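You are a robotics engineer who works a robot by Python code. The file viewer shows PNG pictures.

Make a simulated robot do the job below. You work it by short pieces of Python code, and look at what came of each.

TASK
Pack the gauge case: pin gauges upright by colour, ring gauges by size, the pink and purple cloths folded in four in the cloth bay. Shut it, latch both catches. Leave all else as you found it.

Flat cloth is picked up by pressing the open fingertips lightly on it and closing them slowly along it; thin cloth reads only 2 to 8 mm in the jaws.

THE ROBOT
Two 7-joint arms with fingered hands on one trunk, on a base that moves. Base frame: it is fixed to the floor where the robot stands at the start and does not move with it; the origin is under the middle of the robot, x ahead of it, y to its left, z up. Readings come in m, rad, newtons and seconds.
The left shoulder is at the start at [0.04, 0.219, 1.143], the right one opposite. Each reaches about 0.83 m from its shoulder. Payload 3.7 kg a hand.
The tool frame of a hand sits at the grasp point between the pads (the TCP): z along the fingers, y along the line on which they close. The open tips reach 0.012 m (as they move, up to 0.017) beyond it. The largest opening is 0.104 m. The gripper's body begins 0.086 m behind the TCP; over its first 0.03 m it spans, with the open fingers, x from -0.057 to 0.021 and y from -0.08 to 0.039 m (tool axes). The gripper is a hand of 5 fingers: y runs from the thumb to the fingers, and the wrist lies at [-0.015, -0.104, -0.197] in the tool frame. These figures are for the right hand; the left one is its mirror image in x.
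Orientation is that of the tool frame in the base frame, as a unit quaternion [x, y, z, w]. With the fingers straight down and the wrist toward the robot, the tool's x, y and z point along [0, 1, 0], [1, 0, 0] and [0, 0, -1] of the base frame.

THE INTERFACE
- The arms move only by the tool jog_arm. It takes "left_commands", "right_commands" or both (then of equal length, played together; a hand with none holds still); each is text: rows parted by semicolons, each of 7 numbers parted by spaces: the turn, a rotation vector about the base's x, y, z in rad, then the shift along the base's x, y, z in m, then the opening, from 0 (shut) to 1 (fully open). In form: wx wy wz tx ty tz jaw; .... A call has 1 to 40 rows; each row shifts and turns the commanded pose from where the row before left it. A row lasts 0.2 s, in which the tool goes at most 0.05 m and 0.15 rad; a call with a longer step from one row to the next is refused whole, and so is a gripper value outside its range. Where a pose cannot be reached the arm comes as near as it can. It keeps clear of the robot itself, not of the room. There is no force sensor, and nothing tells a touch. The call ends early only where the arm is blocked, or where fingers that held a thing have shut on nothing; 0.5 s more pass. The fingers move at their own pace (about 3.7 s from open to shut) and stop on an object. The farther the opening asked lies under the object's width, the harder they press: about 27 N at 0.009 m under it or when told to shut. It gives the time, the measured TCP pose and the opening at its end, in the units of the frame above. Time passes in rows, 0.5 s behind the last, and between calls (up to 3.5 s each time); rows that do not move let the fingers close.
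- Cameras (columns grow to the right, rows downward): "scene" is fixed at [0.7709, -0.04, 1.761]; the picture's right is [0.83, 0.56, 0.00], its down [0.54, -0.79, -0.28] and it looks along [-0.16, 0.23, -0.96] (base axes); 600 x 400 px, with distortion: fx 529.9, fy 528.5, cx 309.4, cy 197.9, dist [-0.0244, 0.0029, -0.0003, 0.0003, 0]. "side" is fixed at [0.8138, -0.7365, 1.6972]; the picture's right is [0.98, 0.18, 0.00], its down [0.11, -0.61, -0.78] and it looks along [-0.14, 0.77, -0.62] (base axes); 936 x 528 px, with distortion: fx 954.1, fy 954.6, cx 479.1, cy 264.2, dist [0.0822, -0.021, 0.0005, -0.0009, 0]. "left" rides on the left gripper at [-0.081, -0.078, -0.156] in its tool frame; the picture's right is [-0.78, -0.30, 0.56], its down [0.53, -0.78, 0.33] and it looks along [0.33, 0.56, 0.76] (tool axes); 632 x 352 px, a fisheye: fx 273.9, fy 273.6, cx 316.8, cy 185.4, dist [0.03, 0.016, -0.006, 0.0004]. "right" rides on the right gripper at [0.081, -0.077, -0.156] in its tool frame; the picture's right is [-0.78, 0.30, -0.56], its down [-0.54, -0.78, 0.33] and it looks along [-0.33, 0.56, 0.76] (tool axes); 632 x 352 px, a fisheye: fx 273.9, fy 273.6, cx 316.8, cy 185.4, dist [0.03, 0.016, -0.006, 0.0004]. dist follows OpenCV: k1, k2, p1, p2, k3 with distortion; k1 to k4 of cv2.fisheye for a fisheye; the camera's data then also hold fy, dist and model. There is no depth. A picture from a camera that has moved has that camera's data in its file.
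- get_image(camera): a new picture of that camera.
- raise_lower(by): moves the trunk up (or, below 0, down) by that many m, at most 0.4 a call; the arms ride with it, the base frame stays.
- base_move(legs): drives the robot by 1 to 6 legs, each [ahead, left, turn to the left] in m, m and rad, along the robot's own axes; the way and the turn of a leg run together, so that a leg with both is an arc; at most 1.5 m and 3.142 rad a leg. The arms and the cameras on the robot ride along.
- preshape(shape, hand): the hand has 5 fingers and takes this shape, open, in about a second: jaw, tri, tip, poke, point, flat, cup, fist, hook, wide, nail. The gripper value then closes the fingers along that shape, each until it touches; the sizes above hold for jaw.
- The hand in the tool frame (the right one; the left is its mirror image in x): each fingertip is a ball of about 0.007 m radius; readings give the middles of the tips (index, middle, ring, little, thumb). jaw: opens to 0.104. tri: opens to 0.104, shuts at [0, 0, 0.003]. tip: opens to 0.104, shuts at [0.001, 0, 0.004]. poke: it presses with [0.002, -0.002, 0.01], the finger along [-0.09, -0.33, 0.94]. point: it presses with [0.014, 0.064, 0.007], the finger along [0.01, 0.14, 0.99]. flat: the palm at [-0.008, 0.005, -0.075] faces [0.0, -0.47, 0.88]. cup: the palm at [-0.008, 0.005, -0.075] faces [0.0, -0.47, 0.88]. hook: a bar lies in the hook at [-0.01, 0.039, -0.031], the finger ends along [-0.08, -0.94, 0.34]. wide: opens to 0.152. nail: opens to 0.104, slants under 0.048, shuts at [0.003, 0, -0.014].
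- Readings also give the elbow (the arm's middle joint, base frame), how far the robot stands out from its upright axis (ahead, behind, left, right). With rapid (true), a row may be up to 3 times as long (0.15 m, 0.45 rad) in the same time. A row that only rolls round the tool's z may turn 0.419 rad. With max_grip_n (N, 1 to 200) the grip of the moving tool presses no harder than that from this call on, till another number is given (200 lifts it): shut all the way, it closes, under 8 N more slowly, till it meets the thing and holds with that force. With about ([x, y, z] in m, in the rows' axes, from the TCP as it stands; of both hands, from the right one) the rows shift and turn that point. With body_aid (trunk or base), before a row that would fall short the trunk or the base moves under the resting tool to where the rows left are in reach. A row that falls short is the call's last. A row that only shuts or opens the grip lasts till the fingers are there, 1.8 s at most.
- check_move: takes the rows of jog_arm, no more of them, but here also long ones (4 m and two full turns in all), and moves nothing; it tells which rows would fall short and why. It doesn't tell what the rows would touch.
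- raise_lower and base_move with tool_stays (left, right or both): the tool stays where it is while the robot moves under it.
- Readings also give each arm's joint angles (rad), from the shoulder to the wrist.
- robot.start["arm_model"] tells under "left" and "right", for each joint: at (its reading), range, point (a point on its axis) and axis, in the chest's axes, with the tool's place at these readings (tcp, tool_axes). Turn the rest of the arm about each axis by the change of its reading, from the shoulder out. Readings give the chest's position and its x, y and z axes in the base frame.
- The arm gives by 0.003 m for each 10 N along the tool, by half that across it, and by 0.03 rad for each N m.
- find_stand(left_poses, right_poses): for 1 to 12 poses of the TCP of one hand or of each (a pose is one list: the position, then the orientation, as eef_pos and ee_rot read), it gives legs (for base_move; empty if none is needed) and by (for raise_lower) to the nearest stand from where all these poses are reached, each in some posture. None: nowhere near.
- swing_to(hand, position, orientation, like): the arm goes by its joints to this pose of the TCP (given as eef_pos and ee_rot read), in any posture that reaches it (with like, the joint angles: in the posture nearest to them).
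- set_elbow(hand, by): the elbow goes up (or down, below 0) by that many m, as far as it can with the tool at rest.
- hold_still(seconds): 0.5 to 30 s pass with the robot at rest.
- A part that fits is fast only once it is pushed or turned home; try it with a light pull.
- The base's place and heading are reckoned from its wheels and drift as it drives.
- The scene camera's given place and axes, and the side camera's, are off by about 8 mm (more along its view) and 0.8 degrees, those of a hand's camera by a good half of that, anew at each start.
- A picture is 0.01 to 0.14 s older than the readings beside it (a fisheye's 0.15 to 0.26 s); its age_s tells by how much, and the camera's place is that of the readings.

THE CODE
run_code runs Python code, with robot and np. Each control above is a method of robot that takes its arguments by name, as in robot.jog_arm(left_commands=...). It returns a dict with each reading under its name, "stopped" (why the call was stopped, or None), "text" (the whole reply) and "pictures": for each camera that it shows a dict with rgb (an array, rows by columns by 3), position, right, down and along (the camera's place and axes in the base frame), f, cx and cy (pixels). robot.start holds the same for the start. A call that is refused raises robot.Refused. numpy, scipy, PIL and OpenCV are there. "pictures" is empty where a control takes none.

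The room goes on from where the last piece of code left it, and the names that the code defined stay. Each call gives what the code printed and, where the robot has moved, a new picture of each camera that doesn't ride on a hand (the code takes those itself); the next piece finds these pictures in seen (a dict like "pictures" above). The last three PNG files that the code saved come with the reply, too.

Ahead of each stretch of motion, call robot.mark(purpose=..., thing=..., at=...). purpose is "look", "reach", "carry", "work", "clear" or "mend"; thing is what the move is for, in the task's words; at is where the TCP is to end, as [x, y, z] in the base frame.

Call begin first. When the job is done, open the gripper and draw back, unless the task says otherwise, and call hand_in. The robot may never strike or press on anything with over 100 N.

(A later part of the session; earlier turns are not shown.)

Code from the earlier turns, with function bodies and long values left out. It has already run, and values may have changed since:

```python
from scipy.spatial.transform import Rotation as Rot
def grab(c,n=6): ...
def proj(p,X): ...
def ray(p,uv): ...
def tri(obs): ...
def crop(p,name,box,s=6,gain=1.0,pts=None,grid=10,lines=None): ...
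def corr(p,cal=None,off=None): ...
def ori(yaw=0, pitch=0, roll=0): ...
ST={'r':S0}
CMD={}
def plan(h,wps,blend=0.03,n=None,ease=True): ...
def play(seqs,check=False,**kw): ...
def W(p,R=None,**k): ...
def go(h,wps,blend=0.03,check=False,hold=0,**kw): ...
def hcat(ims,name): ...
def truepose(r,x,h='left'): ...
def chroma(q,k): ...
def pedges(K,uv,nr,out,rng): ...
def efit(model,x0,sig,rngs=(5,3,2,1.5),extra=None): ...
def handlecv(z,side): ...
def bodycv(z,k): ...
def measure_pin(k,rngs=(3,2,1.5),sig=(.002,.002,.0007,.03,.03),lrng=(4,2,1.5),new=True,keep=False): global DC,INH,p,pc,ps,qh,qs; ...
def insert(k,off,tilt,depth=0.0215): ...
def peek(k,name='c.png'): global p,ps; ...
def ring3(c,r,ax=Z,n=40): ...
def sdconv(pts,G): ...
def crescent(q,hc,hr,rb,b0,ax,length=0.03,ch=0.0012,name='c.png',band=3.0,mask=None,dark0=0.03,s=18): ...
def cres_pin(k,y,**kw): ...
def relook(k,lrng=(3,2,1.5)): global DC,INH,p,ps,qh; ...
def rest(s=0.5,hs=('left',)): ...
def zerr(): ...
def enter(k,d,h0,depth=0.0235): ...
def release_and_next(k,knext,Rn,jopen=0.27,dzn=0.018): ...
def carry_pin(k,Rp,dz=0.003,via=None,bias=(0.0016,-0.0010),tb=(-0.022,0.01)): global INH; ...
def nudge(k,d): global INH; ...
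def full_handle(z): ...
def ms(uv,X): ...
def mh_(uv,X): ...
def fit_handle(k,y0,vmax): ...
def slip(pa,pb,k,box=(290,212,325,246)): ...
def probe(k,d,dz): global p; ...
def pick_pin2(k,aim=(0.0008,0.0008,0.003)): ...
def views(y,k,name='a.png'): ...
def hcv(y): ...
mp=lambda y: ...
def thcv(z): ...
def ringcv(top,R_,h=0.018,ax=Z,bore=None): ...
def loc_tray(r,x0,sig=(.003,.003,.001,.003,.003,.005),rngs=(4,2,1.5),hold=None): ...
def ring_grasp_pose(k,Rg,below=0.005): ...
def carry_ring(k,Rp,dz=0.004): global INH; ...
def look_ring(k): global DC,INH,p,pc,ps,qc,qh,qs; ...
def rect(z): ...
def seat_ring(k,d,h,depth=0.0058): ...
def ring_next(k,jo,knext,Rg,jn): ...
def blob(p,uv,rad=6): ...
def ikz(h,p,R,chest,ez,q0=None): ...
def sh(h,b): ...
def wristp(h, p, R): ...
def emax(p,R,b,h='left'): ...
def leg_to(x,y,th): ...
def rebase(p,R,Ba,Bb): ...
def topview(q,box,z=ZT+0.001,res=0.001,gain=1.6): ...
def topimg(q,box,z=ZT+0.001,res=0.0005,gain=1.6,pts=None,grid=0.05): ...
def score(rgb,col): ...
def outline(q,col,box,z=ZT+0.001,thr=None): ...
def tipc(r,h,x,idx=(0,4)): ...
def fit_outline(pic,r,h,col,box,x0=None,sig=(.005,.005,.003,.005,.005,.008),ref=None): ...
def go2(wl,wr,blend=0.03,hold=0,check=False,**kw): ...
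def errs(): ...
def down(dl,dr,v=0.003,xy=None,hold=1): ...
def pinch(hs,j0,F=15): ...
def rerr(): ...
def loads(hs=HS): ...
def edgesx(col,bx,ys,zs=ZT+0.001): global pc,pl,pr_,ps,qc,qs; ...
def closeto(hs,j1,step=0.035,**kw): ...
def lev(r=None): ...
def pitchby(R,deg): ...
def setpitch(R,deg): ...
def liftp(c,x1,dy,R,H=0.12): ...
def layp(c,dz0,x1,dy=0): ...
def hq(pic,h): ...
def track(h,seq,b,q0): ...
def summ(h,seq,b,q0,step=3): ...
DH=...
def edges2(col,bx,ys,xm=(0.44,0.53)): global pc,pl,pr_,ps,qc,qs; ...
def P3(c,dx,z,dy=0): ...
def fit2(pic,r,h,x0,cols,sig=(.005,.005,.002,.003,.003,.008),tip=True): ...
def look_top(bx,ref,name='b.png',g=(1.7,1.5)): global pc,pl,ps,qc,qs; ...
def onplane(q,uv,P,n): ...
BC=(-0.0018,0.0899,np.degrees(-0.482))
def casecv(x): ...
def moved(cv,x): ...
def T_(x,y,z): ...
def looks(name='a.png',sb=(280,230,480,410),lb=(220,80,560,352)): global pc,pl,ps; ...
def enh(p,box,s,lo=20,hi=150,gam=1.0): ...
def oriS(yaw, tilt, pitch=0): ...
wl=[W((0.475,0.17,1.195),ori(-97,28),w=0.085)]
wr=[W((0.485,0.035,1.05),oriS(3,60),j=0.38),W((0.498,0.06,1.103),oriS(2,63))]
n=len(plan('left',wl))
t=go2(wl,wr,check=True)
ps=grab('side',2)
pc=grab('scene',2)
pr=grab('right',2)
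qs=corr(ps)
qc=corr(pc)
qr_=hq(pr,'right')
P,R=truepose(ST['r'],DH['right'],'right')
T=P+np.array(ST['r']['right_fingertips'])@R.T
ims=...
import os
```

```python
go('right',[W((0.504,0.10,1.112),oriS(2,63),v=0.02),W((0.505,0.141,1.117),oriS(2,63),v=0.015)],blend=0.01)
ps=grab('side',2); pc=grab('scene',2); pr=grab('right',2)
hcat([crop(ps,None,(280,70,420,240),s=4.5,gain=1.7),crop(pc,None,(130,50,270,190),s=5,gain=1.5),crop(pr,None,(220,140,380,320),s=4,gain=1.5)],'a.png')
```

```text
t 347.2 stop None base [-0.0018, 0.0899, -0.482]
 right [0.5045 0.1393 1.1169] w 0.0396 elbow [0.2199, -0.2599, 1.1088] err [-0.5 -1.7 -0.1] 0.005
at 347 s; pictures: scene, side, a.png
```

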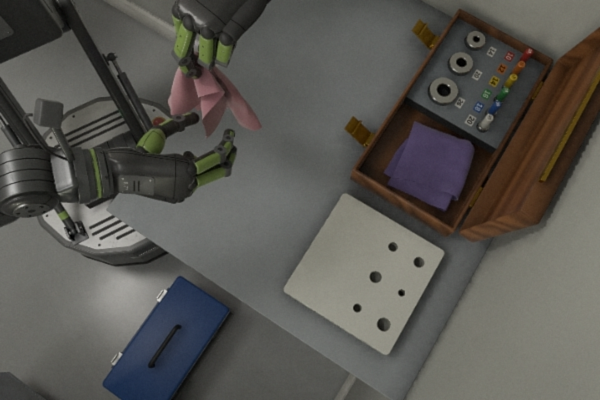

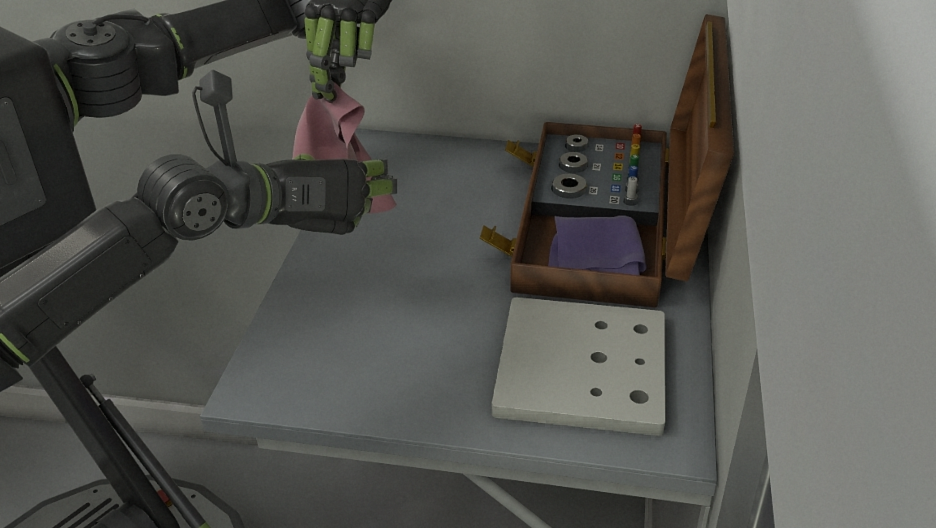

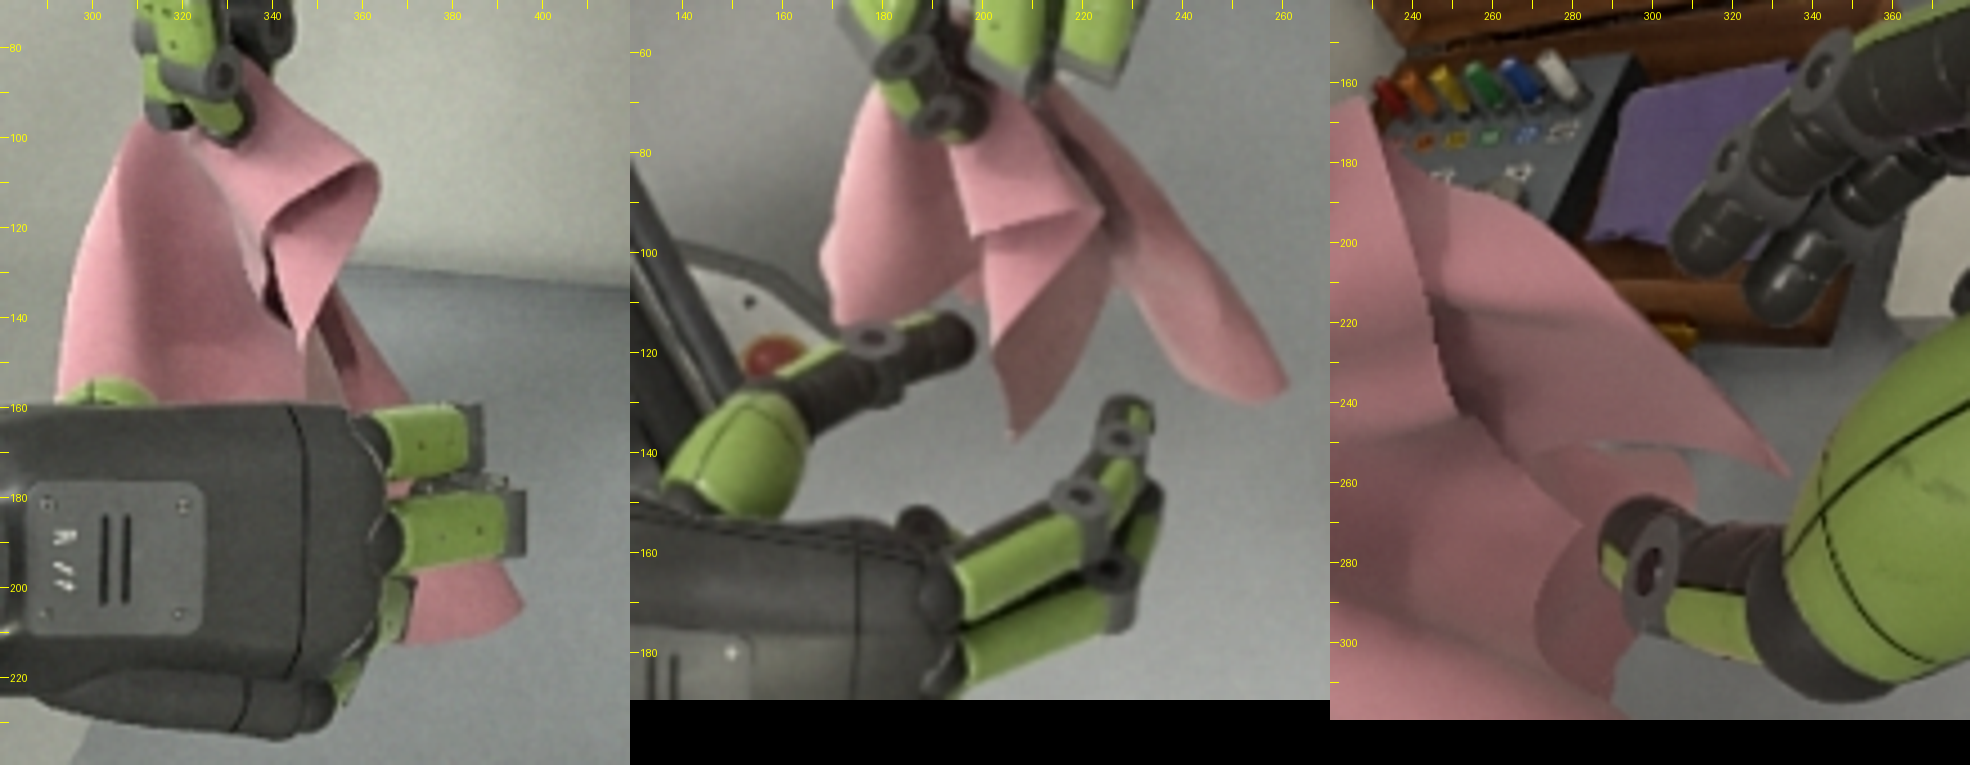

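```python
p0,R0=CMD['right']
play({'right':[(p0+[0.001,0.002,0],R0,0.0)]+[(p0+[0.001,0.002,0],R0,0.0)]*3},max_grip_n=15)
print(ST['r']['right_fingertips'])
ps=grab('side',2); pc=grab('scene',2); pr=grab('right',2)
hcat([crop(pc,None,(130,50,270,190),s=5,gain=1.5),crop(pr,None,(220,140,380,320),s=4,gain=1.5)],'a.png')
```

```text
t 348.5 stop None base [-0.0018, 0.0899, -0.482]
 right [0.5054 0.1412 1.1171] w 0.0056 elbow [0.2199, -0.2591, 1.1089] err [-0.6 -1.8  0.1] 0.005
[[0.0085, 0.0081, 0.0043], [-0.0092, 0.0086, 0.0039], [-0.0249, -0.0073, -0.0558], [-0.0362, -0.0077, -0.0617], [-0.0001, -0.0131, 0.0021]]
at 350 s; pictures: scene, side, a.png
```

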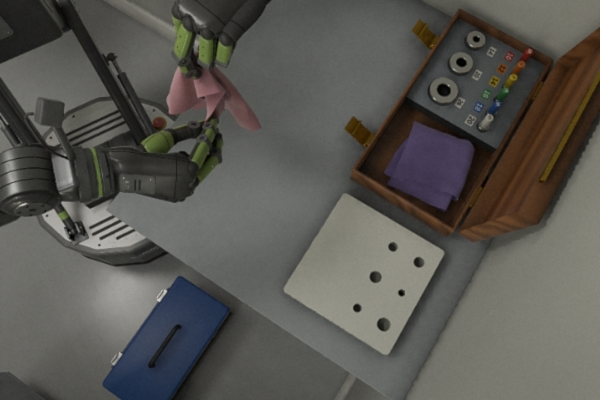

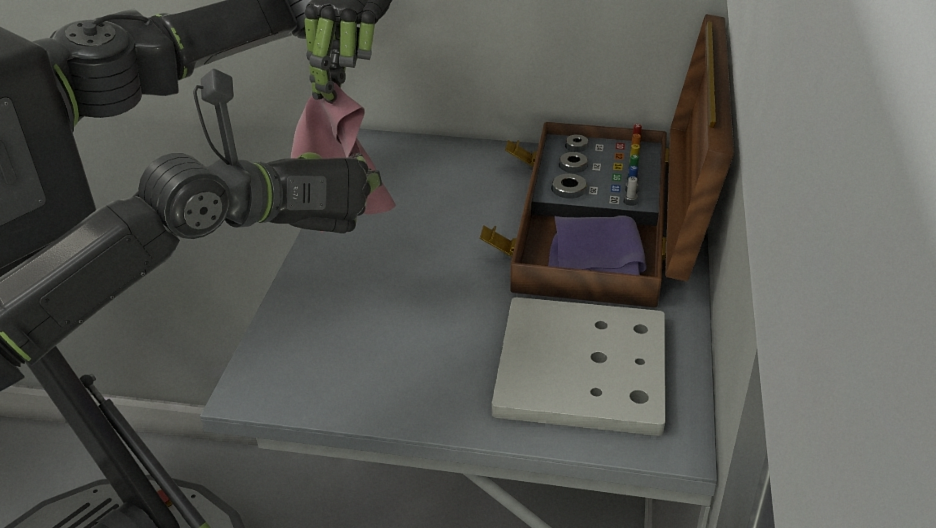

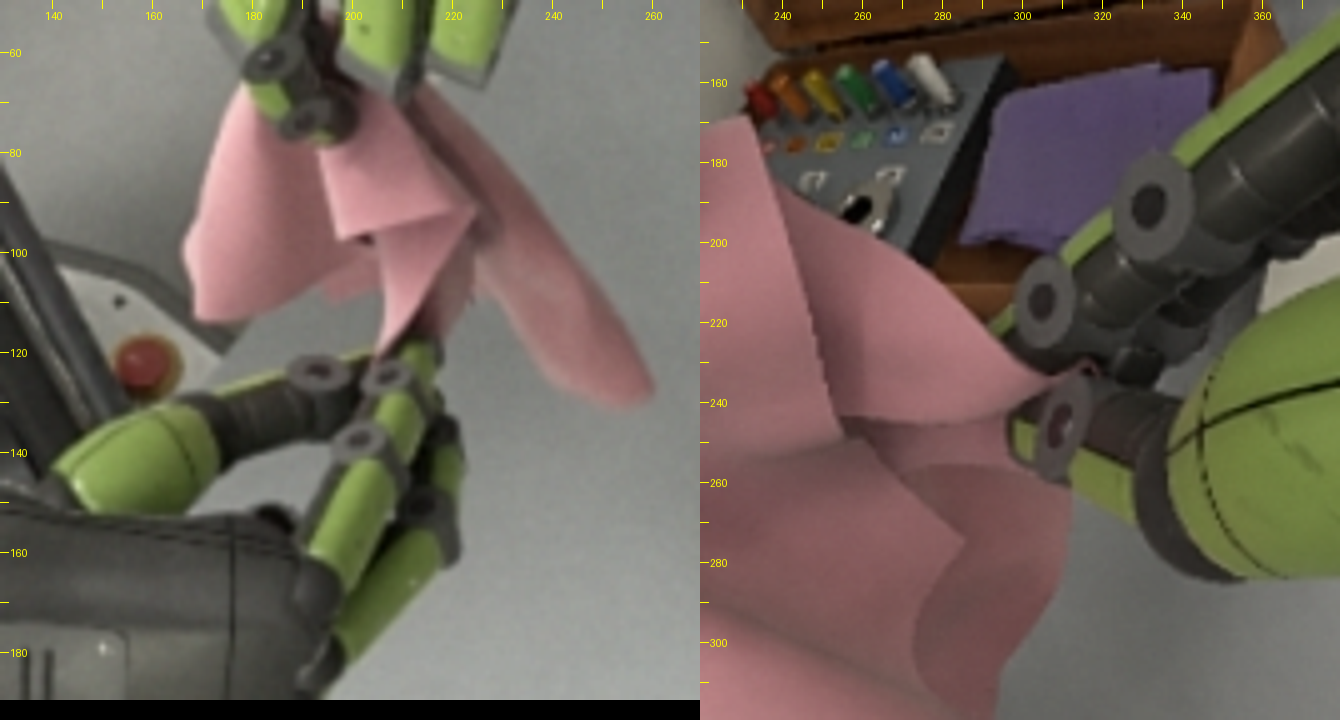

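```python
robot.mark(purpose='mend',thing='pink cloth',at=[0.49,0.08,1.225])
pL,RL=CMD['left']
play({'left':[(pL+[0,0.002,0.0],RL,0.4)]*2+[(pL+[0,0.012,0.004],RL,0.4),(pL+[0,0.035,0.008],RL,0.4)]})
wl=[W((0.475,0.27,1.18),ori(-75,25)@Rot.from_euler('y',-15,degrees=True).as_matrix()),W((0.48,0.26,1.03),oriS(-10,-50))]
wr=[W((0.497,0.10,1.16),oriS(2,55)),W((0.49,0.08,1.225),oriS(4,40))]
n=len(plan('left',wl)); summ('left',plan('left',wl),BC,np.array(ST['r']['left_joint angles']),step=3); summ('right',plan('right',wr,n=n),BC,np.array(ST['r']['right_joint angles']),step=6)
go2(wl,wr,check=True)
ps=grab('side',1); pc=grab('scene',1); pr=grab('right',1)
hcat([crop(ps,None,(230,40,450,340),s=3,gain=1.7),crop(pc,None,(110,30,300,220),s=4,gain=1.5)],'a.png')
```

```text
t 351.6 stop None base [-0.0018, 0.0899, -0.482]
 left [0.474  0.2057 1.2029] w 0.0421 elbow [0.3179, 0.5249, 1.1549] err [-1.   0.7 -0.1] 0.004
   left [0.475 0.215 1.199] [ 1.38  1.5  -0.75  1.68  2.51 -1.42 -0.72] e 0.0000 elb [0.312 0.529 1.151] 0.438 0.541
   left [0.475 0.264 1.172] [ 1.31  1.73 -0.85  1.71  2.59 -1.34 -0.61] e 0.0000 elb [0.253 0.56  1.165] 0.431 0.562
   left [0.477 0.267 1.134] [ 1.26  1.9  -1.01  1.85  2.65 -1.08 -0.49] e 0.0000 elb [0.206 0.573 1.179] 0.4 0.575
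   left [0.478 0.264 1.092] [ 1.19  2.01 -1.14  1.99  2.67 -0.82 -0.32] e 0.0000 elb [0.174 0.577 1.196] 0.367 0.581
   left [0.479 0.261 1.05 ] [ 1.06  2.09 -1.21  2.11  2.67 -0.56 -0.12] e 0.0000 elb [0.159 0.574 1.219] 0.335 0.584
   left [0.48 0.26 1.03] [ 0.96  2.11 -1.22  2.17  2.67 -0.43 -0.01] e 0.0000 elb [0.159 0.57  1.233] 0.321 0.584
   right [0.505 0.139 1.121] [ 1.45  0.   -1.23  1.43 -1.74  0.7  -1.88] e 0.0000 elb [ 0.218 -0.252  1.111] 0.487 0.102
   right [0.497 0.1   1.167] [ 1.6   0.05 -1.18  1.42 -1.63  0.89 -1.96] e 0.0000 elb [ 0.211 -0.268  1.161] 0.489 0.088
   right [0.491 0.084 1.213] [ 1.77  0.01 -1.15  1.28 -1.54  1.09 -2.09] e 0.0000 elb [ 0.21  -0.252  1.216] 0.513 0.073
   right [0.49  0.08  1.225] [ 1.82 -0.01 -1.14  1.24 -1.52  1.14 -2.12] e 0.0000 elb [ 0.209 -0.246  1.229] 0.52 0.068
check: every row is in reach
left fingertips at the last pose, as now bent (base frame): [[0.505, 0.248, 1.034], [0.507, 0.259, 1.021], [0.482, 0.32, 1.047], [0.483, 0.332, 1.042], [0.45, 0.264, 1.028]]
right fingertips at the last pose, as now bent (base frame): [[0.489, 0.089, 1.23], [0.491, 0.077, 1.217], [0.49, 0.017, 1.26], [0.488, 0.004, 1.256], [0.483, 0.081, 1.223]]
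at 354 s; pictures: scene, side, a.png
```

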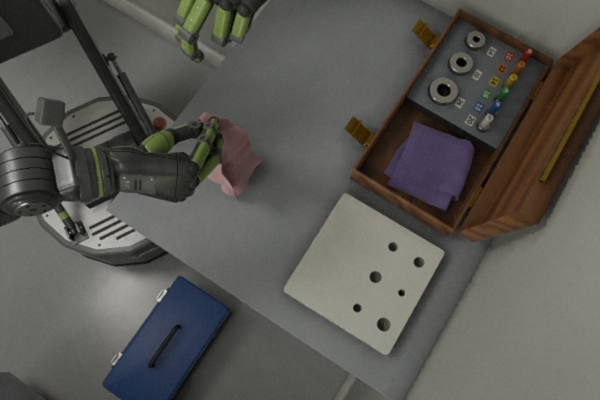

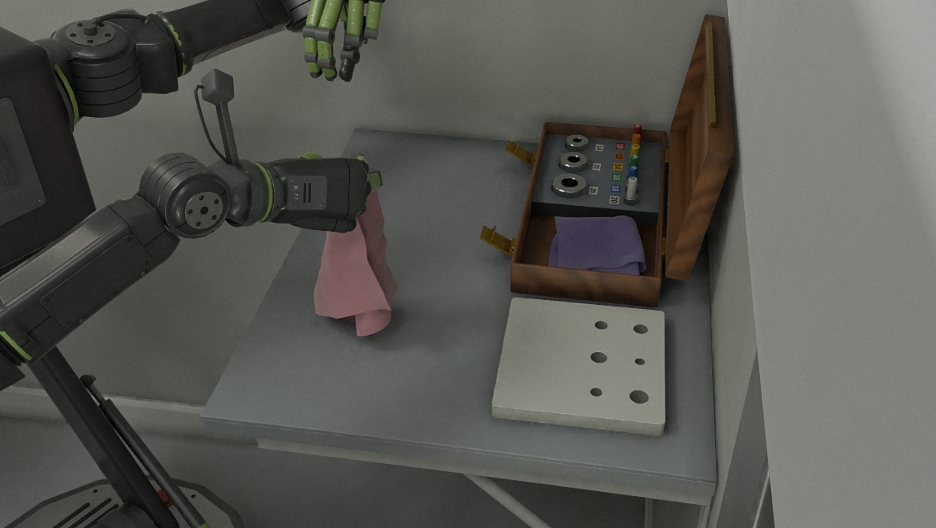

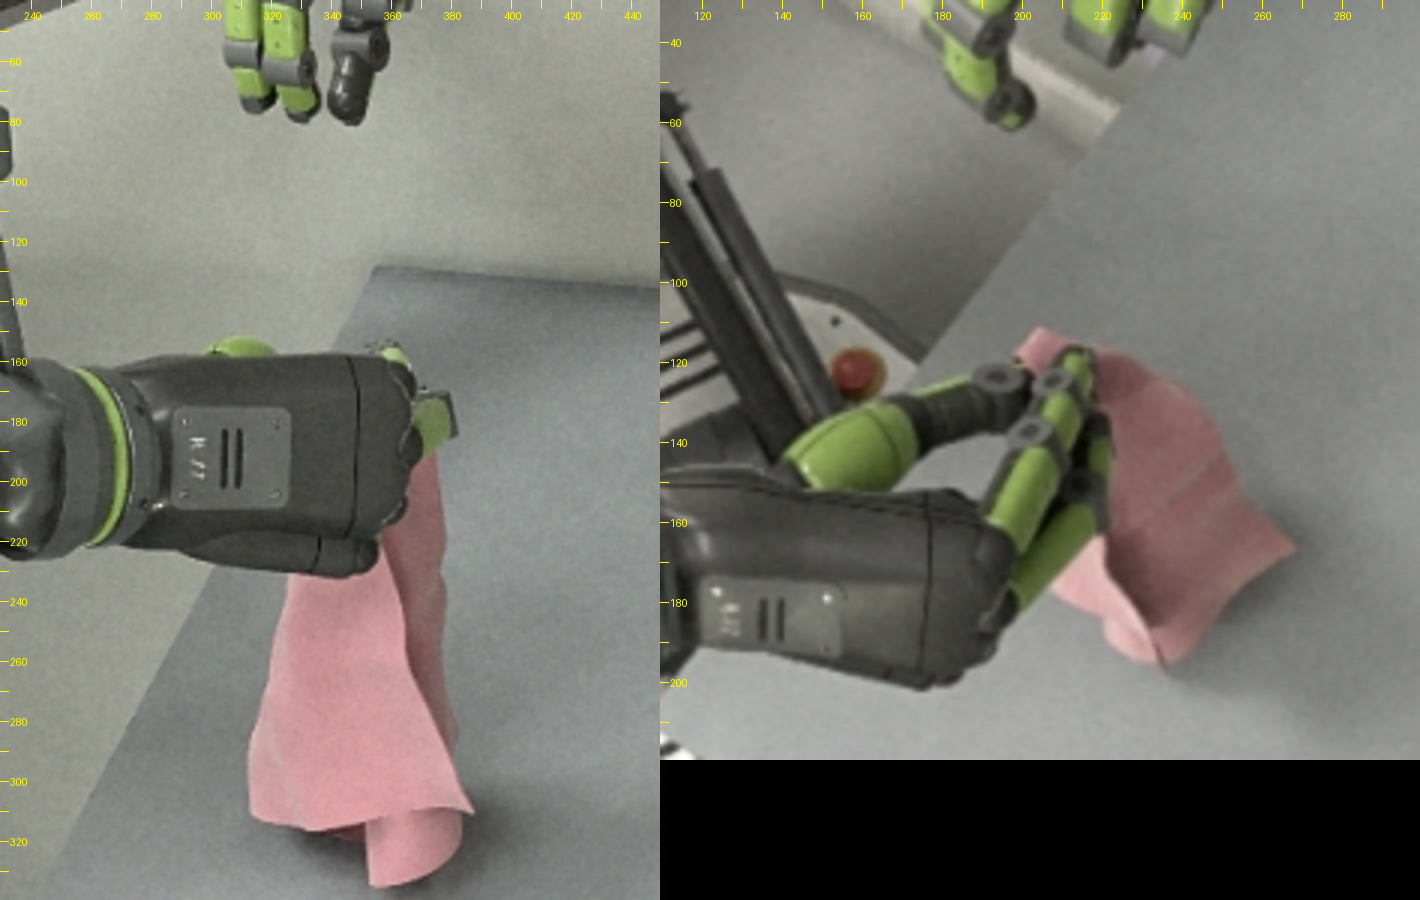

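```python
wl=[W((0.475,0.27,1.18),ori(-72,22)@Rot.from_euler('y',-10,degrees=True).as_matrix()),W((0.48,0.26,1.03),oriS(-5,-42))]
wr=[W((0.497,0.11,1.16),oriS(2,55)),W((0.49,0.10,1.215),oriS(4,42))]
t=go2(wl,wr,check=True)
if t.startswith('every'):
    go2(wl,wr,hold=4); print(ST['r']['left_joint angles'],ST['r']['right_joint angles'])
    ps=grab('side',1); pc=grab('scene',1); pl=grab('left',1); qs=corr(ps); qc=corr(pc); ql=hq(pl,'left')
    hcat([crop(ps,None,(230,60,450,380),s=3,gain=1.7),crop(pc,None,(90,30,300,240),s=4.2,gain=1.5)],'e.png')
    crop(pl,'b.png',(0,0,632,352),s=2.4,gain=1.4,grid=20)
```

```text
check: every row is in reach
left fingertips at the last pose, as now bent (base frame): [[0.506, 0.249, 1.033], [0.507, 0.263, 1.021], [0.477, 0.318, 1.055], [0.477, 0.33, 1.052], [0.45, 0.262, 1.028]]
right fingertips at the last pose, as now bent (base frame): [[0.489, 0.109, 1.22], [0.491, 0.097, 1.207], [0.49, 0.036, 1.248], [0.488, 0.023, 1.243], [0.483, 0.101, 1.214]]
t 359.4 stop None base [-0.0018, 0.0899, -0.482]
 left [0.4789 0.2614 1.0296] w 0.0421 elbow [0.1508, 0.5581, 1.2671] err [-1.1  1.4 -0.4] 0.004
 right [0.4897 0.0989 1.2154] w 0.0000 elbow [0.216, -0.25, 1.2241] err [-0.3 -1.1  0.4] 0.005
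[0.853, 2.199, -1.098, 2.29, 2.274, -0.318, 0.405] [1.791, -0.003, -1.159, 1.319, -1.557, 1.082, -2.033]
at 360 s; pictures: scene, side, e.png, b.png
```

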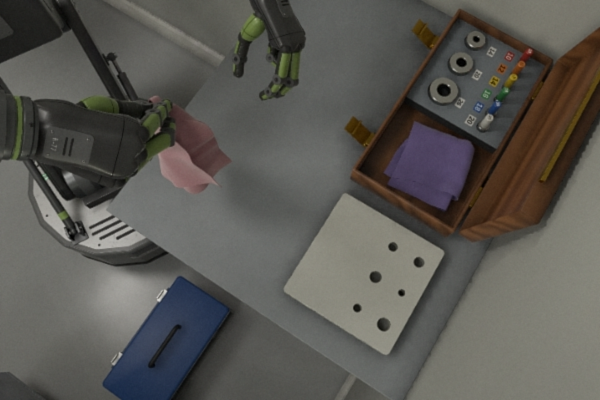

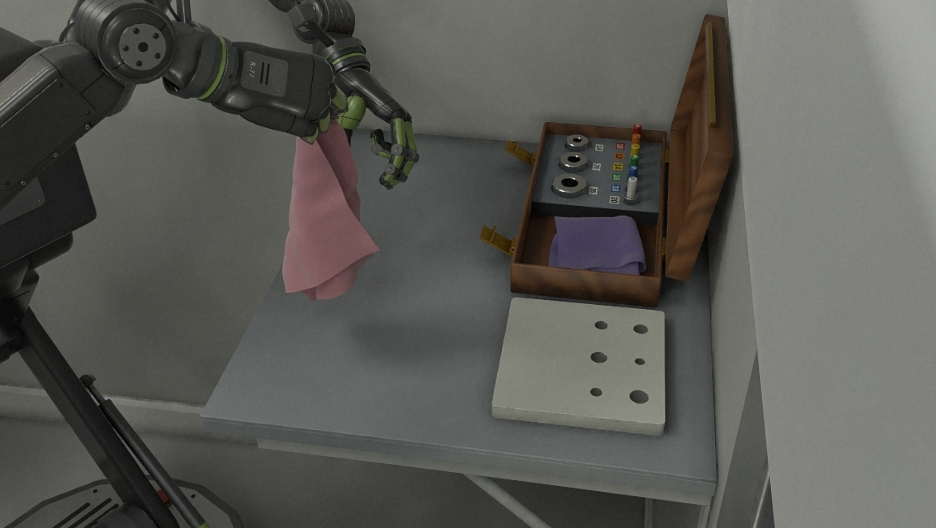

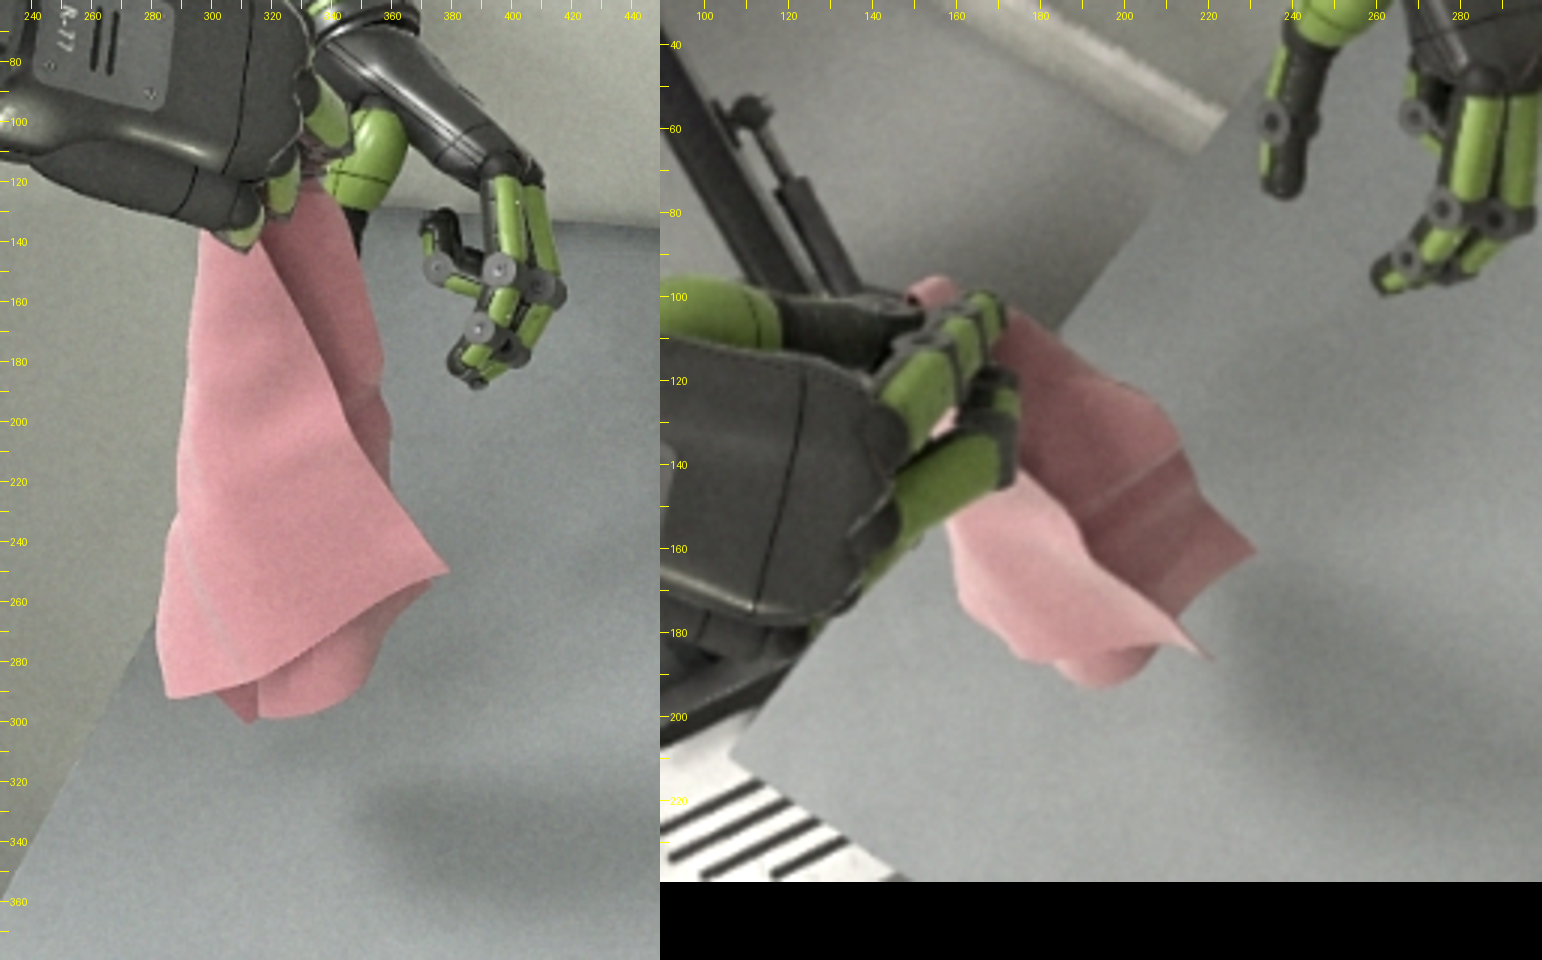

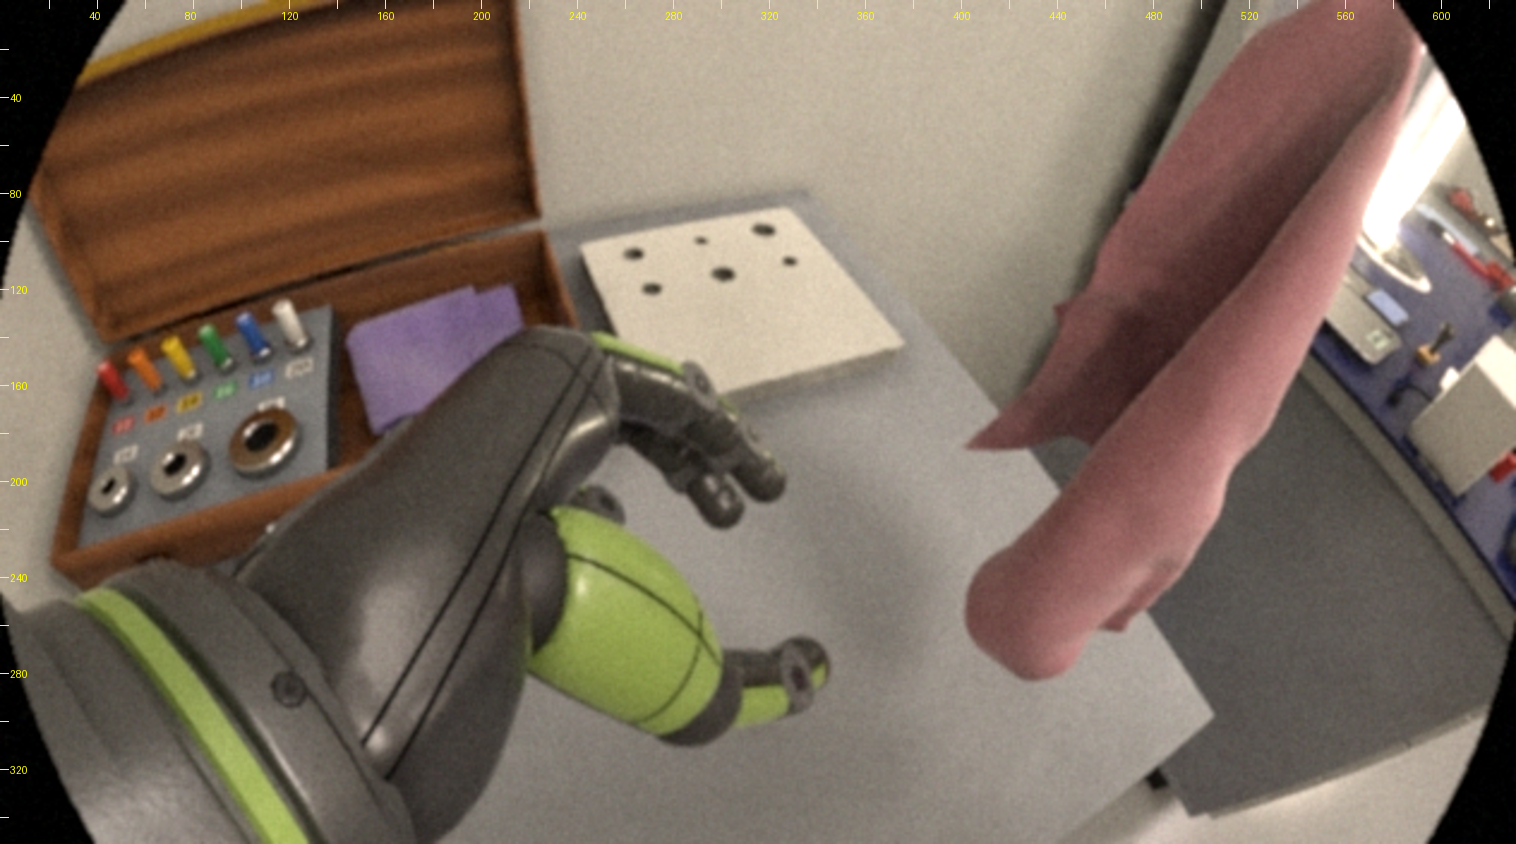

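```python
ps=grab('side',1); pc=grab('scene',1); pl=grab('left',1); pr=grab('right',1); qs=corr(ps); qc=corr(pc); ql=hq(pl,'left'); qr_=hq(pr,'right')
hcat([enh(ps,(270,160,400,320),5,30,150),enh(pc,(150,100,250,210),7,50,180)],'a.png')
hcat([enh(pl,(380,60,540,300),3.3,30,190),enh(pr,(200,160,420,352),4,30,190)],'b.png')
```

```text
at 360 s; pictures: a.png, b.png
```

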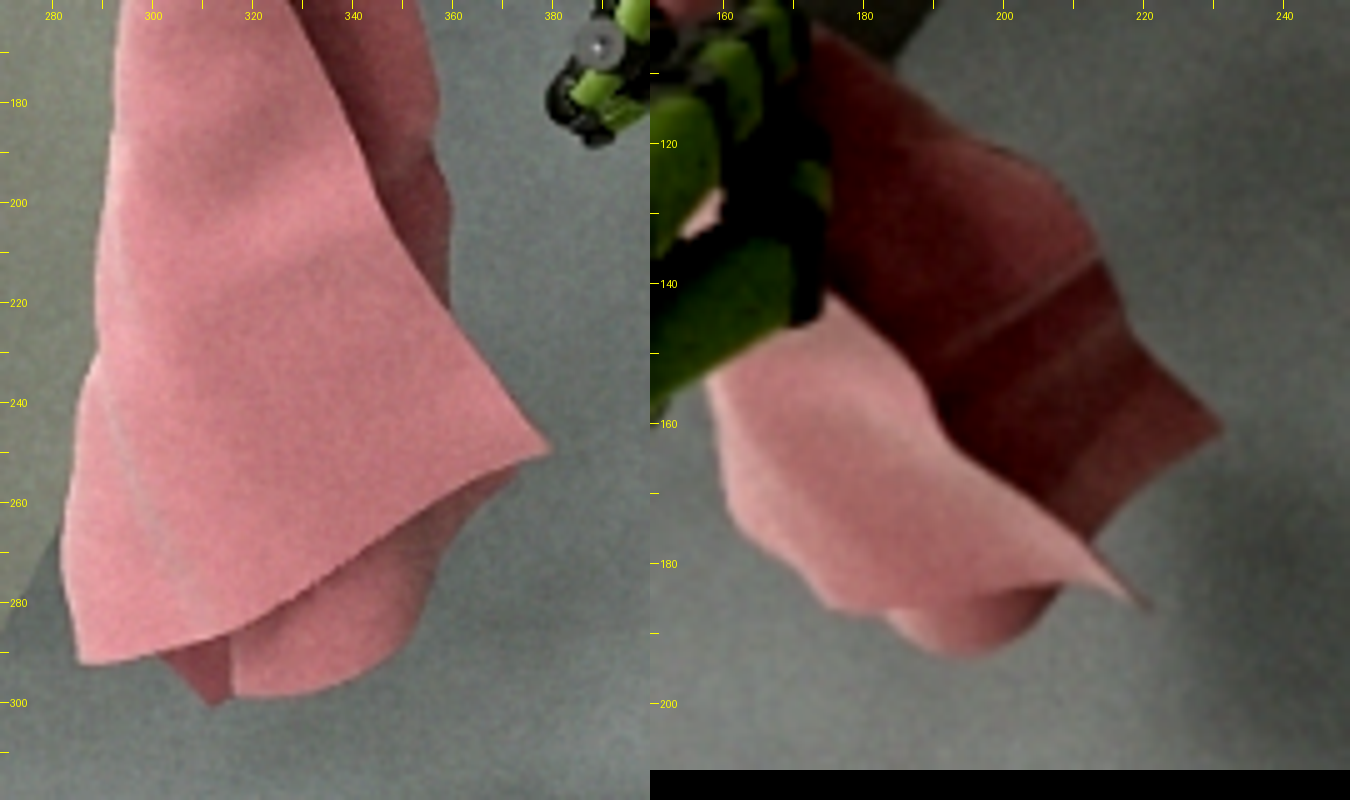

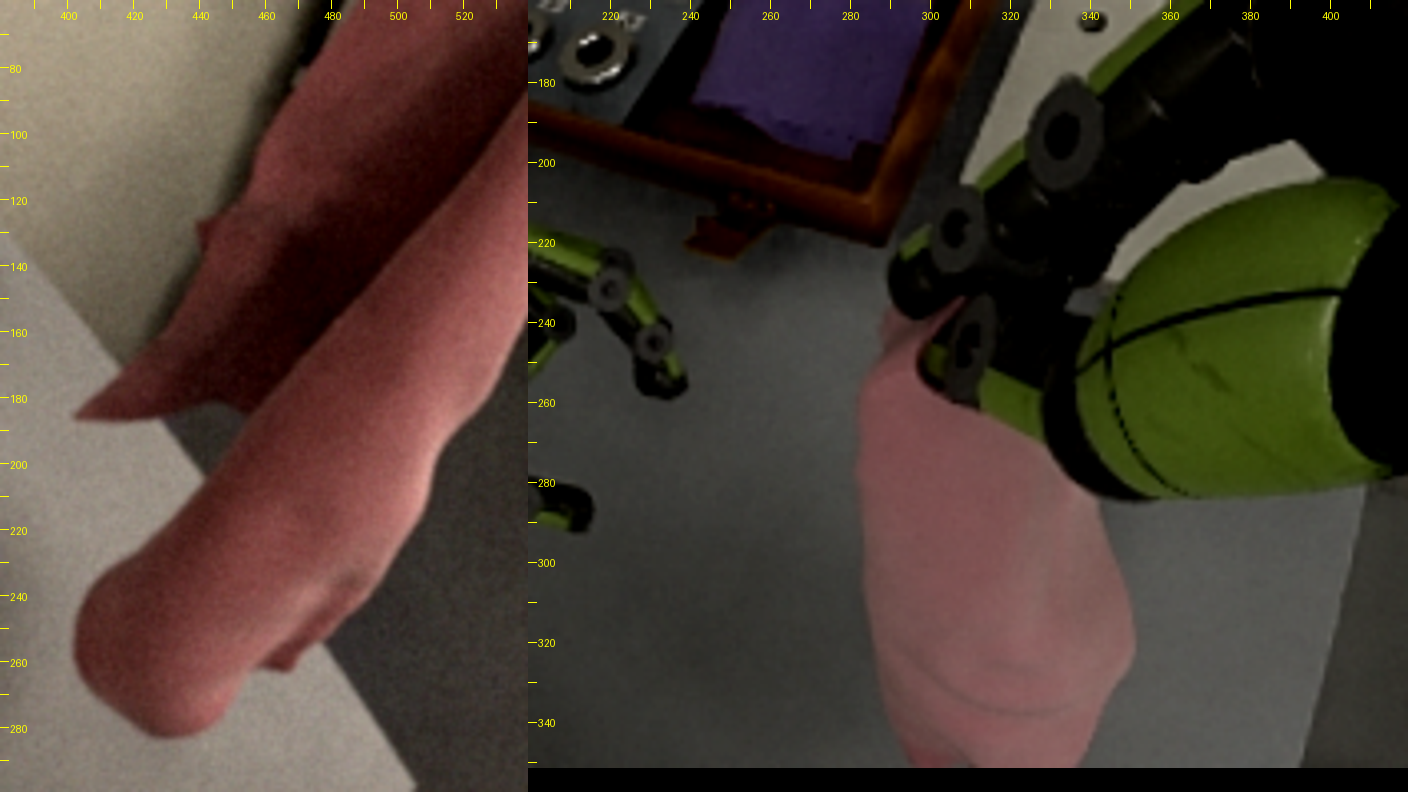

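```python
for name,obs in {'N':[(qs,(379.5,249.5)),(qc,(221,186.5)),(ql,(440,127))],'F':[(qc,(231.5,160.5)),(ql,(401.5,186))],'Fup':[(qc,(218,147)),(ql,(437,148))],'Fup2':[(qc,(213.5,136)),(ql,(455,116)),(qs,(357,190))],'Flow':[(qc,(213,176)),(ql,(445,181)),(qs,(358,270))],'tipbottom':[(qs,(312,300.5)),(ql,(440,283))]}.items():
    X,e=tri(obs); print(name,X.round(4),e, proj(qs,X).round(1))
print(truepose(ST['r'],DH['right'],'right')[0],truepose(ST['r'],DH['left'],'left')[0])
```

```text
N [0.5441 0.0913 1.043 ] [array([ 0.4, -0.5]), array([0.1, 0.3]), array([0.4, 0.6])] [[379.9 249. ]]
F [0.5179 0.1427 0.9955] [array([ 0.3, -0. ]), array([0.5, 0.2])] [[373.  252.9]]
Fup [0.5098 0.1342 1.0565] [array([0.1, 0. ]), array([0.2, 0.1])] [[360.  214.6]]
Fup2 [0.5092 0.1341 1.092 ] [array([0.3, 0.9]), array([-0.,  1.]), array([-0.3, -1.2])] [[356.7 188.8]]
Flow [0.5088 0.1009 1.0028] [array([-3.2,  1.3]), array([-6.5, -2.2]), array([-2.8, -1.4])] [[355.2 268.6]]
tipbottom [0.429  0.1218 0.9259] [array([-8.6, -0.3]), array([-6.8, -5.8])] [[303.4 300.2]]
[0.4965 0.0948 1.2154] [0.4796 0.2563 1.0296]
at 360 s; pictures: none, as the robot has not moved
```

```python
n1=np.cross(ray(qc,(231.5,160.5)),ray(qc,(216,171))); n2=np.cross(ray(ql,(401.5,186)),ray(ql,(440,182))); d=np.cross(n1,n2); d/=np.linalg.norm(d); print('lower edge',d)
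robot.mark(purpose='mend',thing='pink cloth',at=T_(0.514,0.127,1.014).tolist())
RL=oriS(-15,-45); tgt=T_(0.514,0.127,1.014); pre=tgt+np.array([0.010,0.036,0.008])
s=plan('left',[W(pre+[-0.005,0.03,0.006],RL,j=0.32,v=0.025),W(pre,RL,v=0.015)],blend=0.01); summ('left',s,BC,np.array(ST['r']['left_joint angles']))
play({'left':s})
ps=grab('side',1); pc=grab('scene',1); pl=grab('left',1); qs=corr(ps); qc=corr(pc); ql=hq(pl,'left')
hcat([crop(pc,None,(160,80,300,220),s=5,gain=1.5),crop(pl,None,(240,130,480,352),s=3.4,gain=1.5)],'a.png')
```

```text
lower edge [-0.2844 -0.9507  0.1237]
   left [0.487 0.249 1.03 ] [ 0.8   2.13 -1.03  2.24  2.26 -0.34  0.43] e 0.0000 elb [0.169 0.56  1.257] 0.302 0.583
   left [0.52  0.19  1.026] [ 0.66  1.85 -0.79  2.1   2.12 -0.44  0.53] e 0.0000 elb [0.245 0.556 1.211] 0.339 0.564
   left [0.523 0.168 1.022] [ 0.56  1.79 -0.67  2.11  1.94 -0.44  0.72] e 0.0000 elb [0.263 0.551 1.199] 0.337 0.557
t 361.4 stop None base [-0.0018, 0.0899, -0.482]
 left [0.5227 0.169  1.0222] w 0.0326 elbow [0.261, 0.547, 1.2189] err [-0.6  0.9  0.2] 0.005
at 362 s; pictures: scene, side, a.png
```

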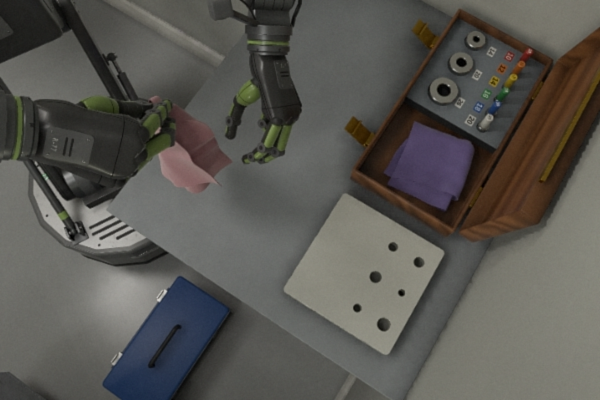

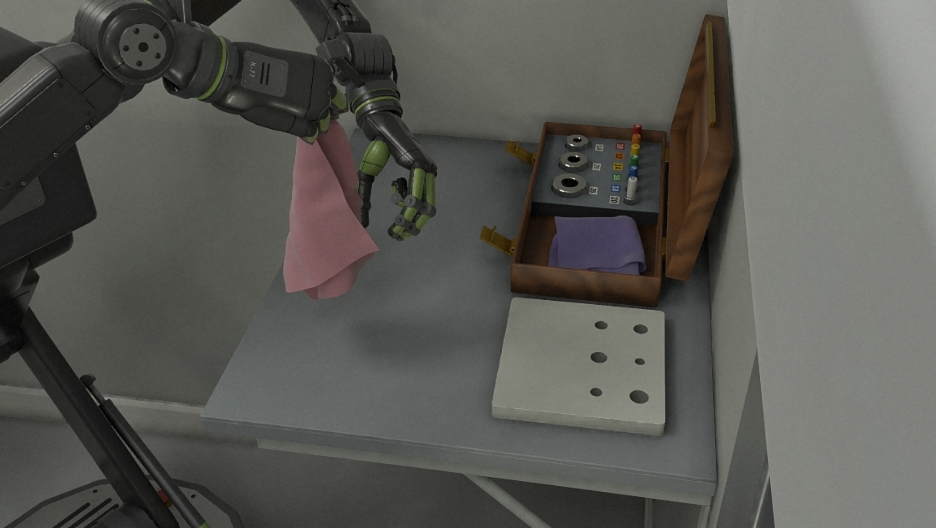

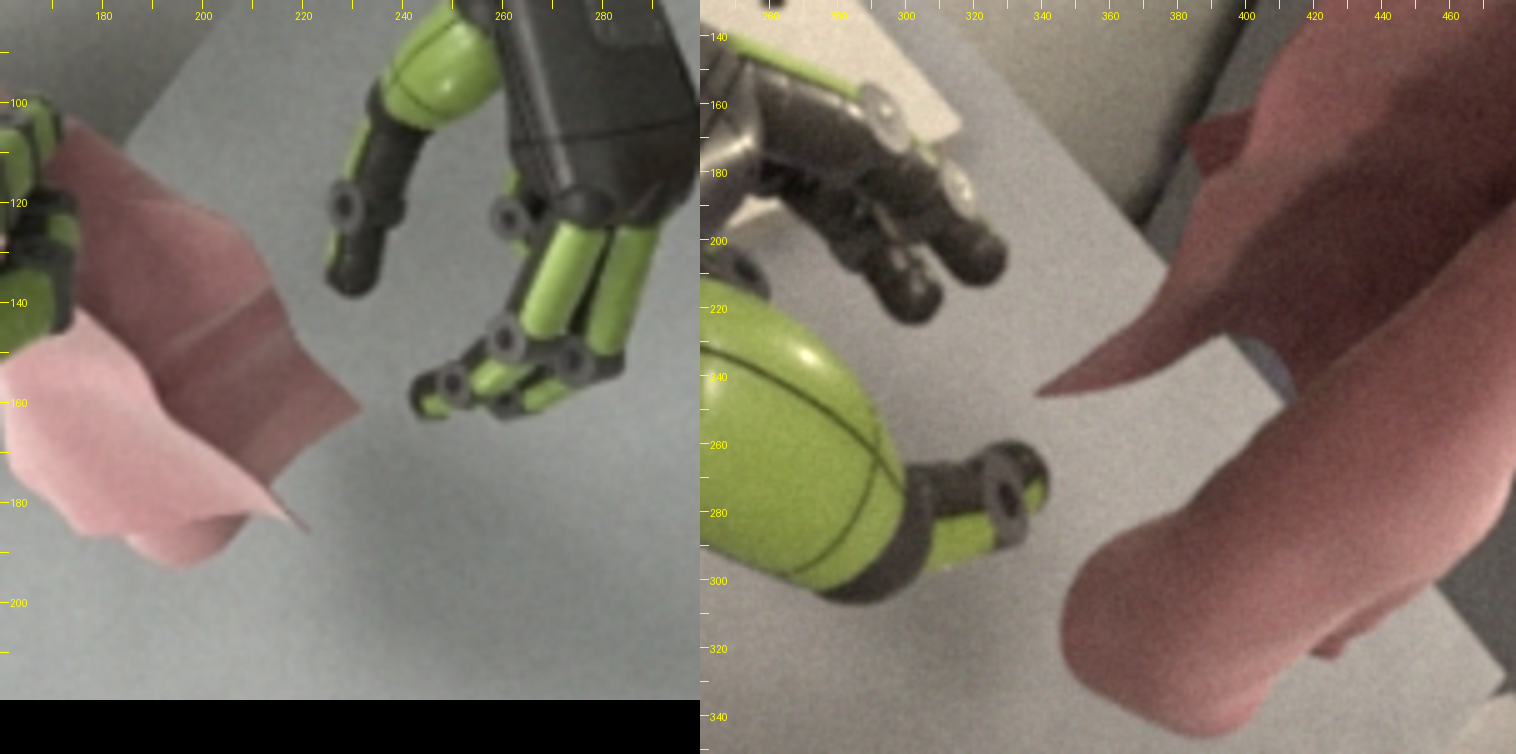

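```python
X,e=tri([(qc,(231.5,160.7)),(ql,(338,245.5))]); print(X,e)
tgt=T_(*(X+np.array([-0.004,-0.016,0.018]))); print(tgt)
go('left',[W(tgt,RL,v=0.012)])
ps=grab('side',1); pc=grab('scene',1); pl=grab('left',1)
hcat([crop(pc,None,(160,80,300,220),s=5,gain=1.5),crop(pl,None,(240,130,480,352),s=3.4,gain=1.5)],'a.png')
```

```text
[0.5184 0.1425 0.9957] [array([ 0.5, -0. ]), array([0.8, 0.2])]
[0.5136 0.1316 1.0138]
t 363.1 stop None base [-0.0018, 0.0899, -0.482]
 left [0.5135 0.1332 1.014 ] w 0.0326 elbow [0.284, 0.5401, 1.2017] err [-0.1  1.6  0.2] 0.005
at 363 s; pictures: scene, side, a.png
```

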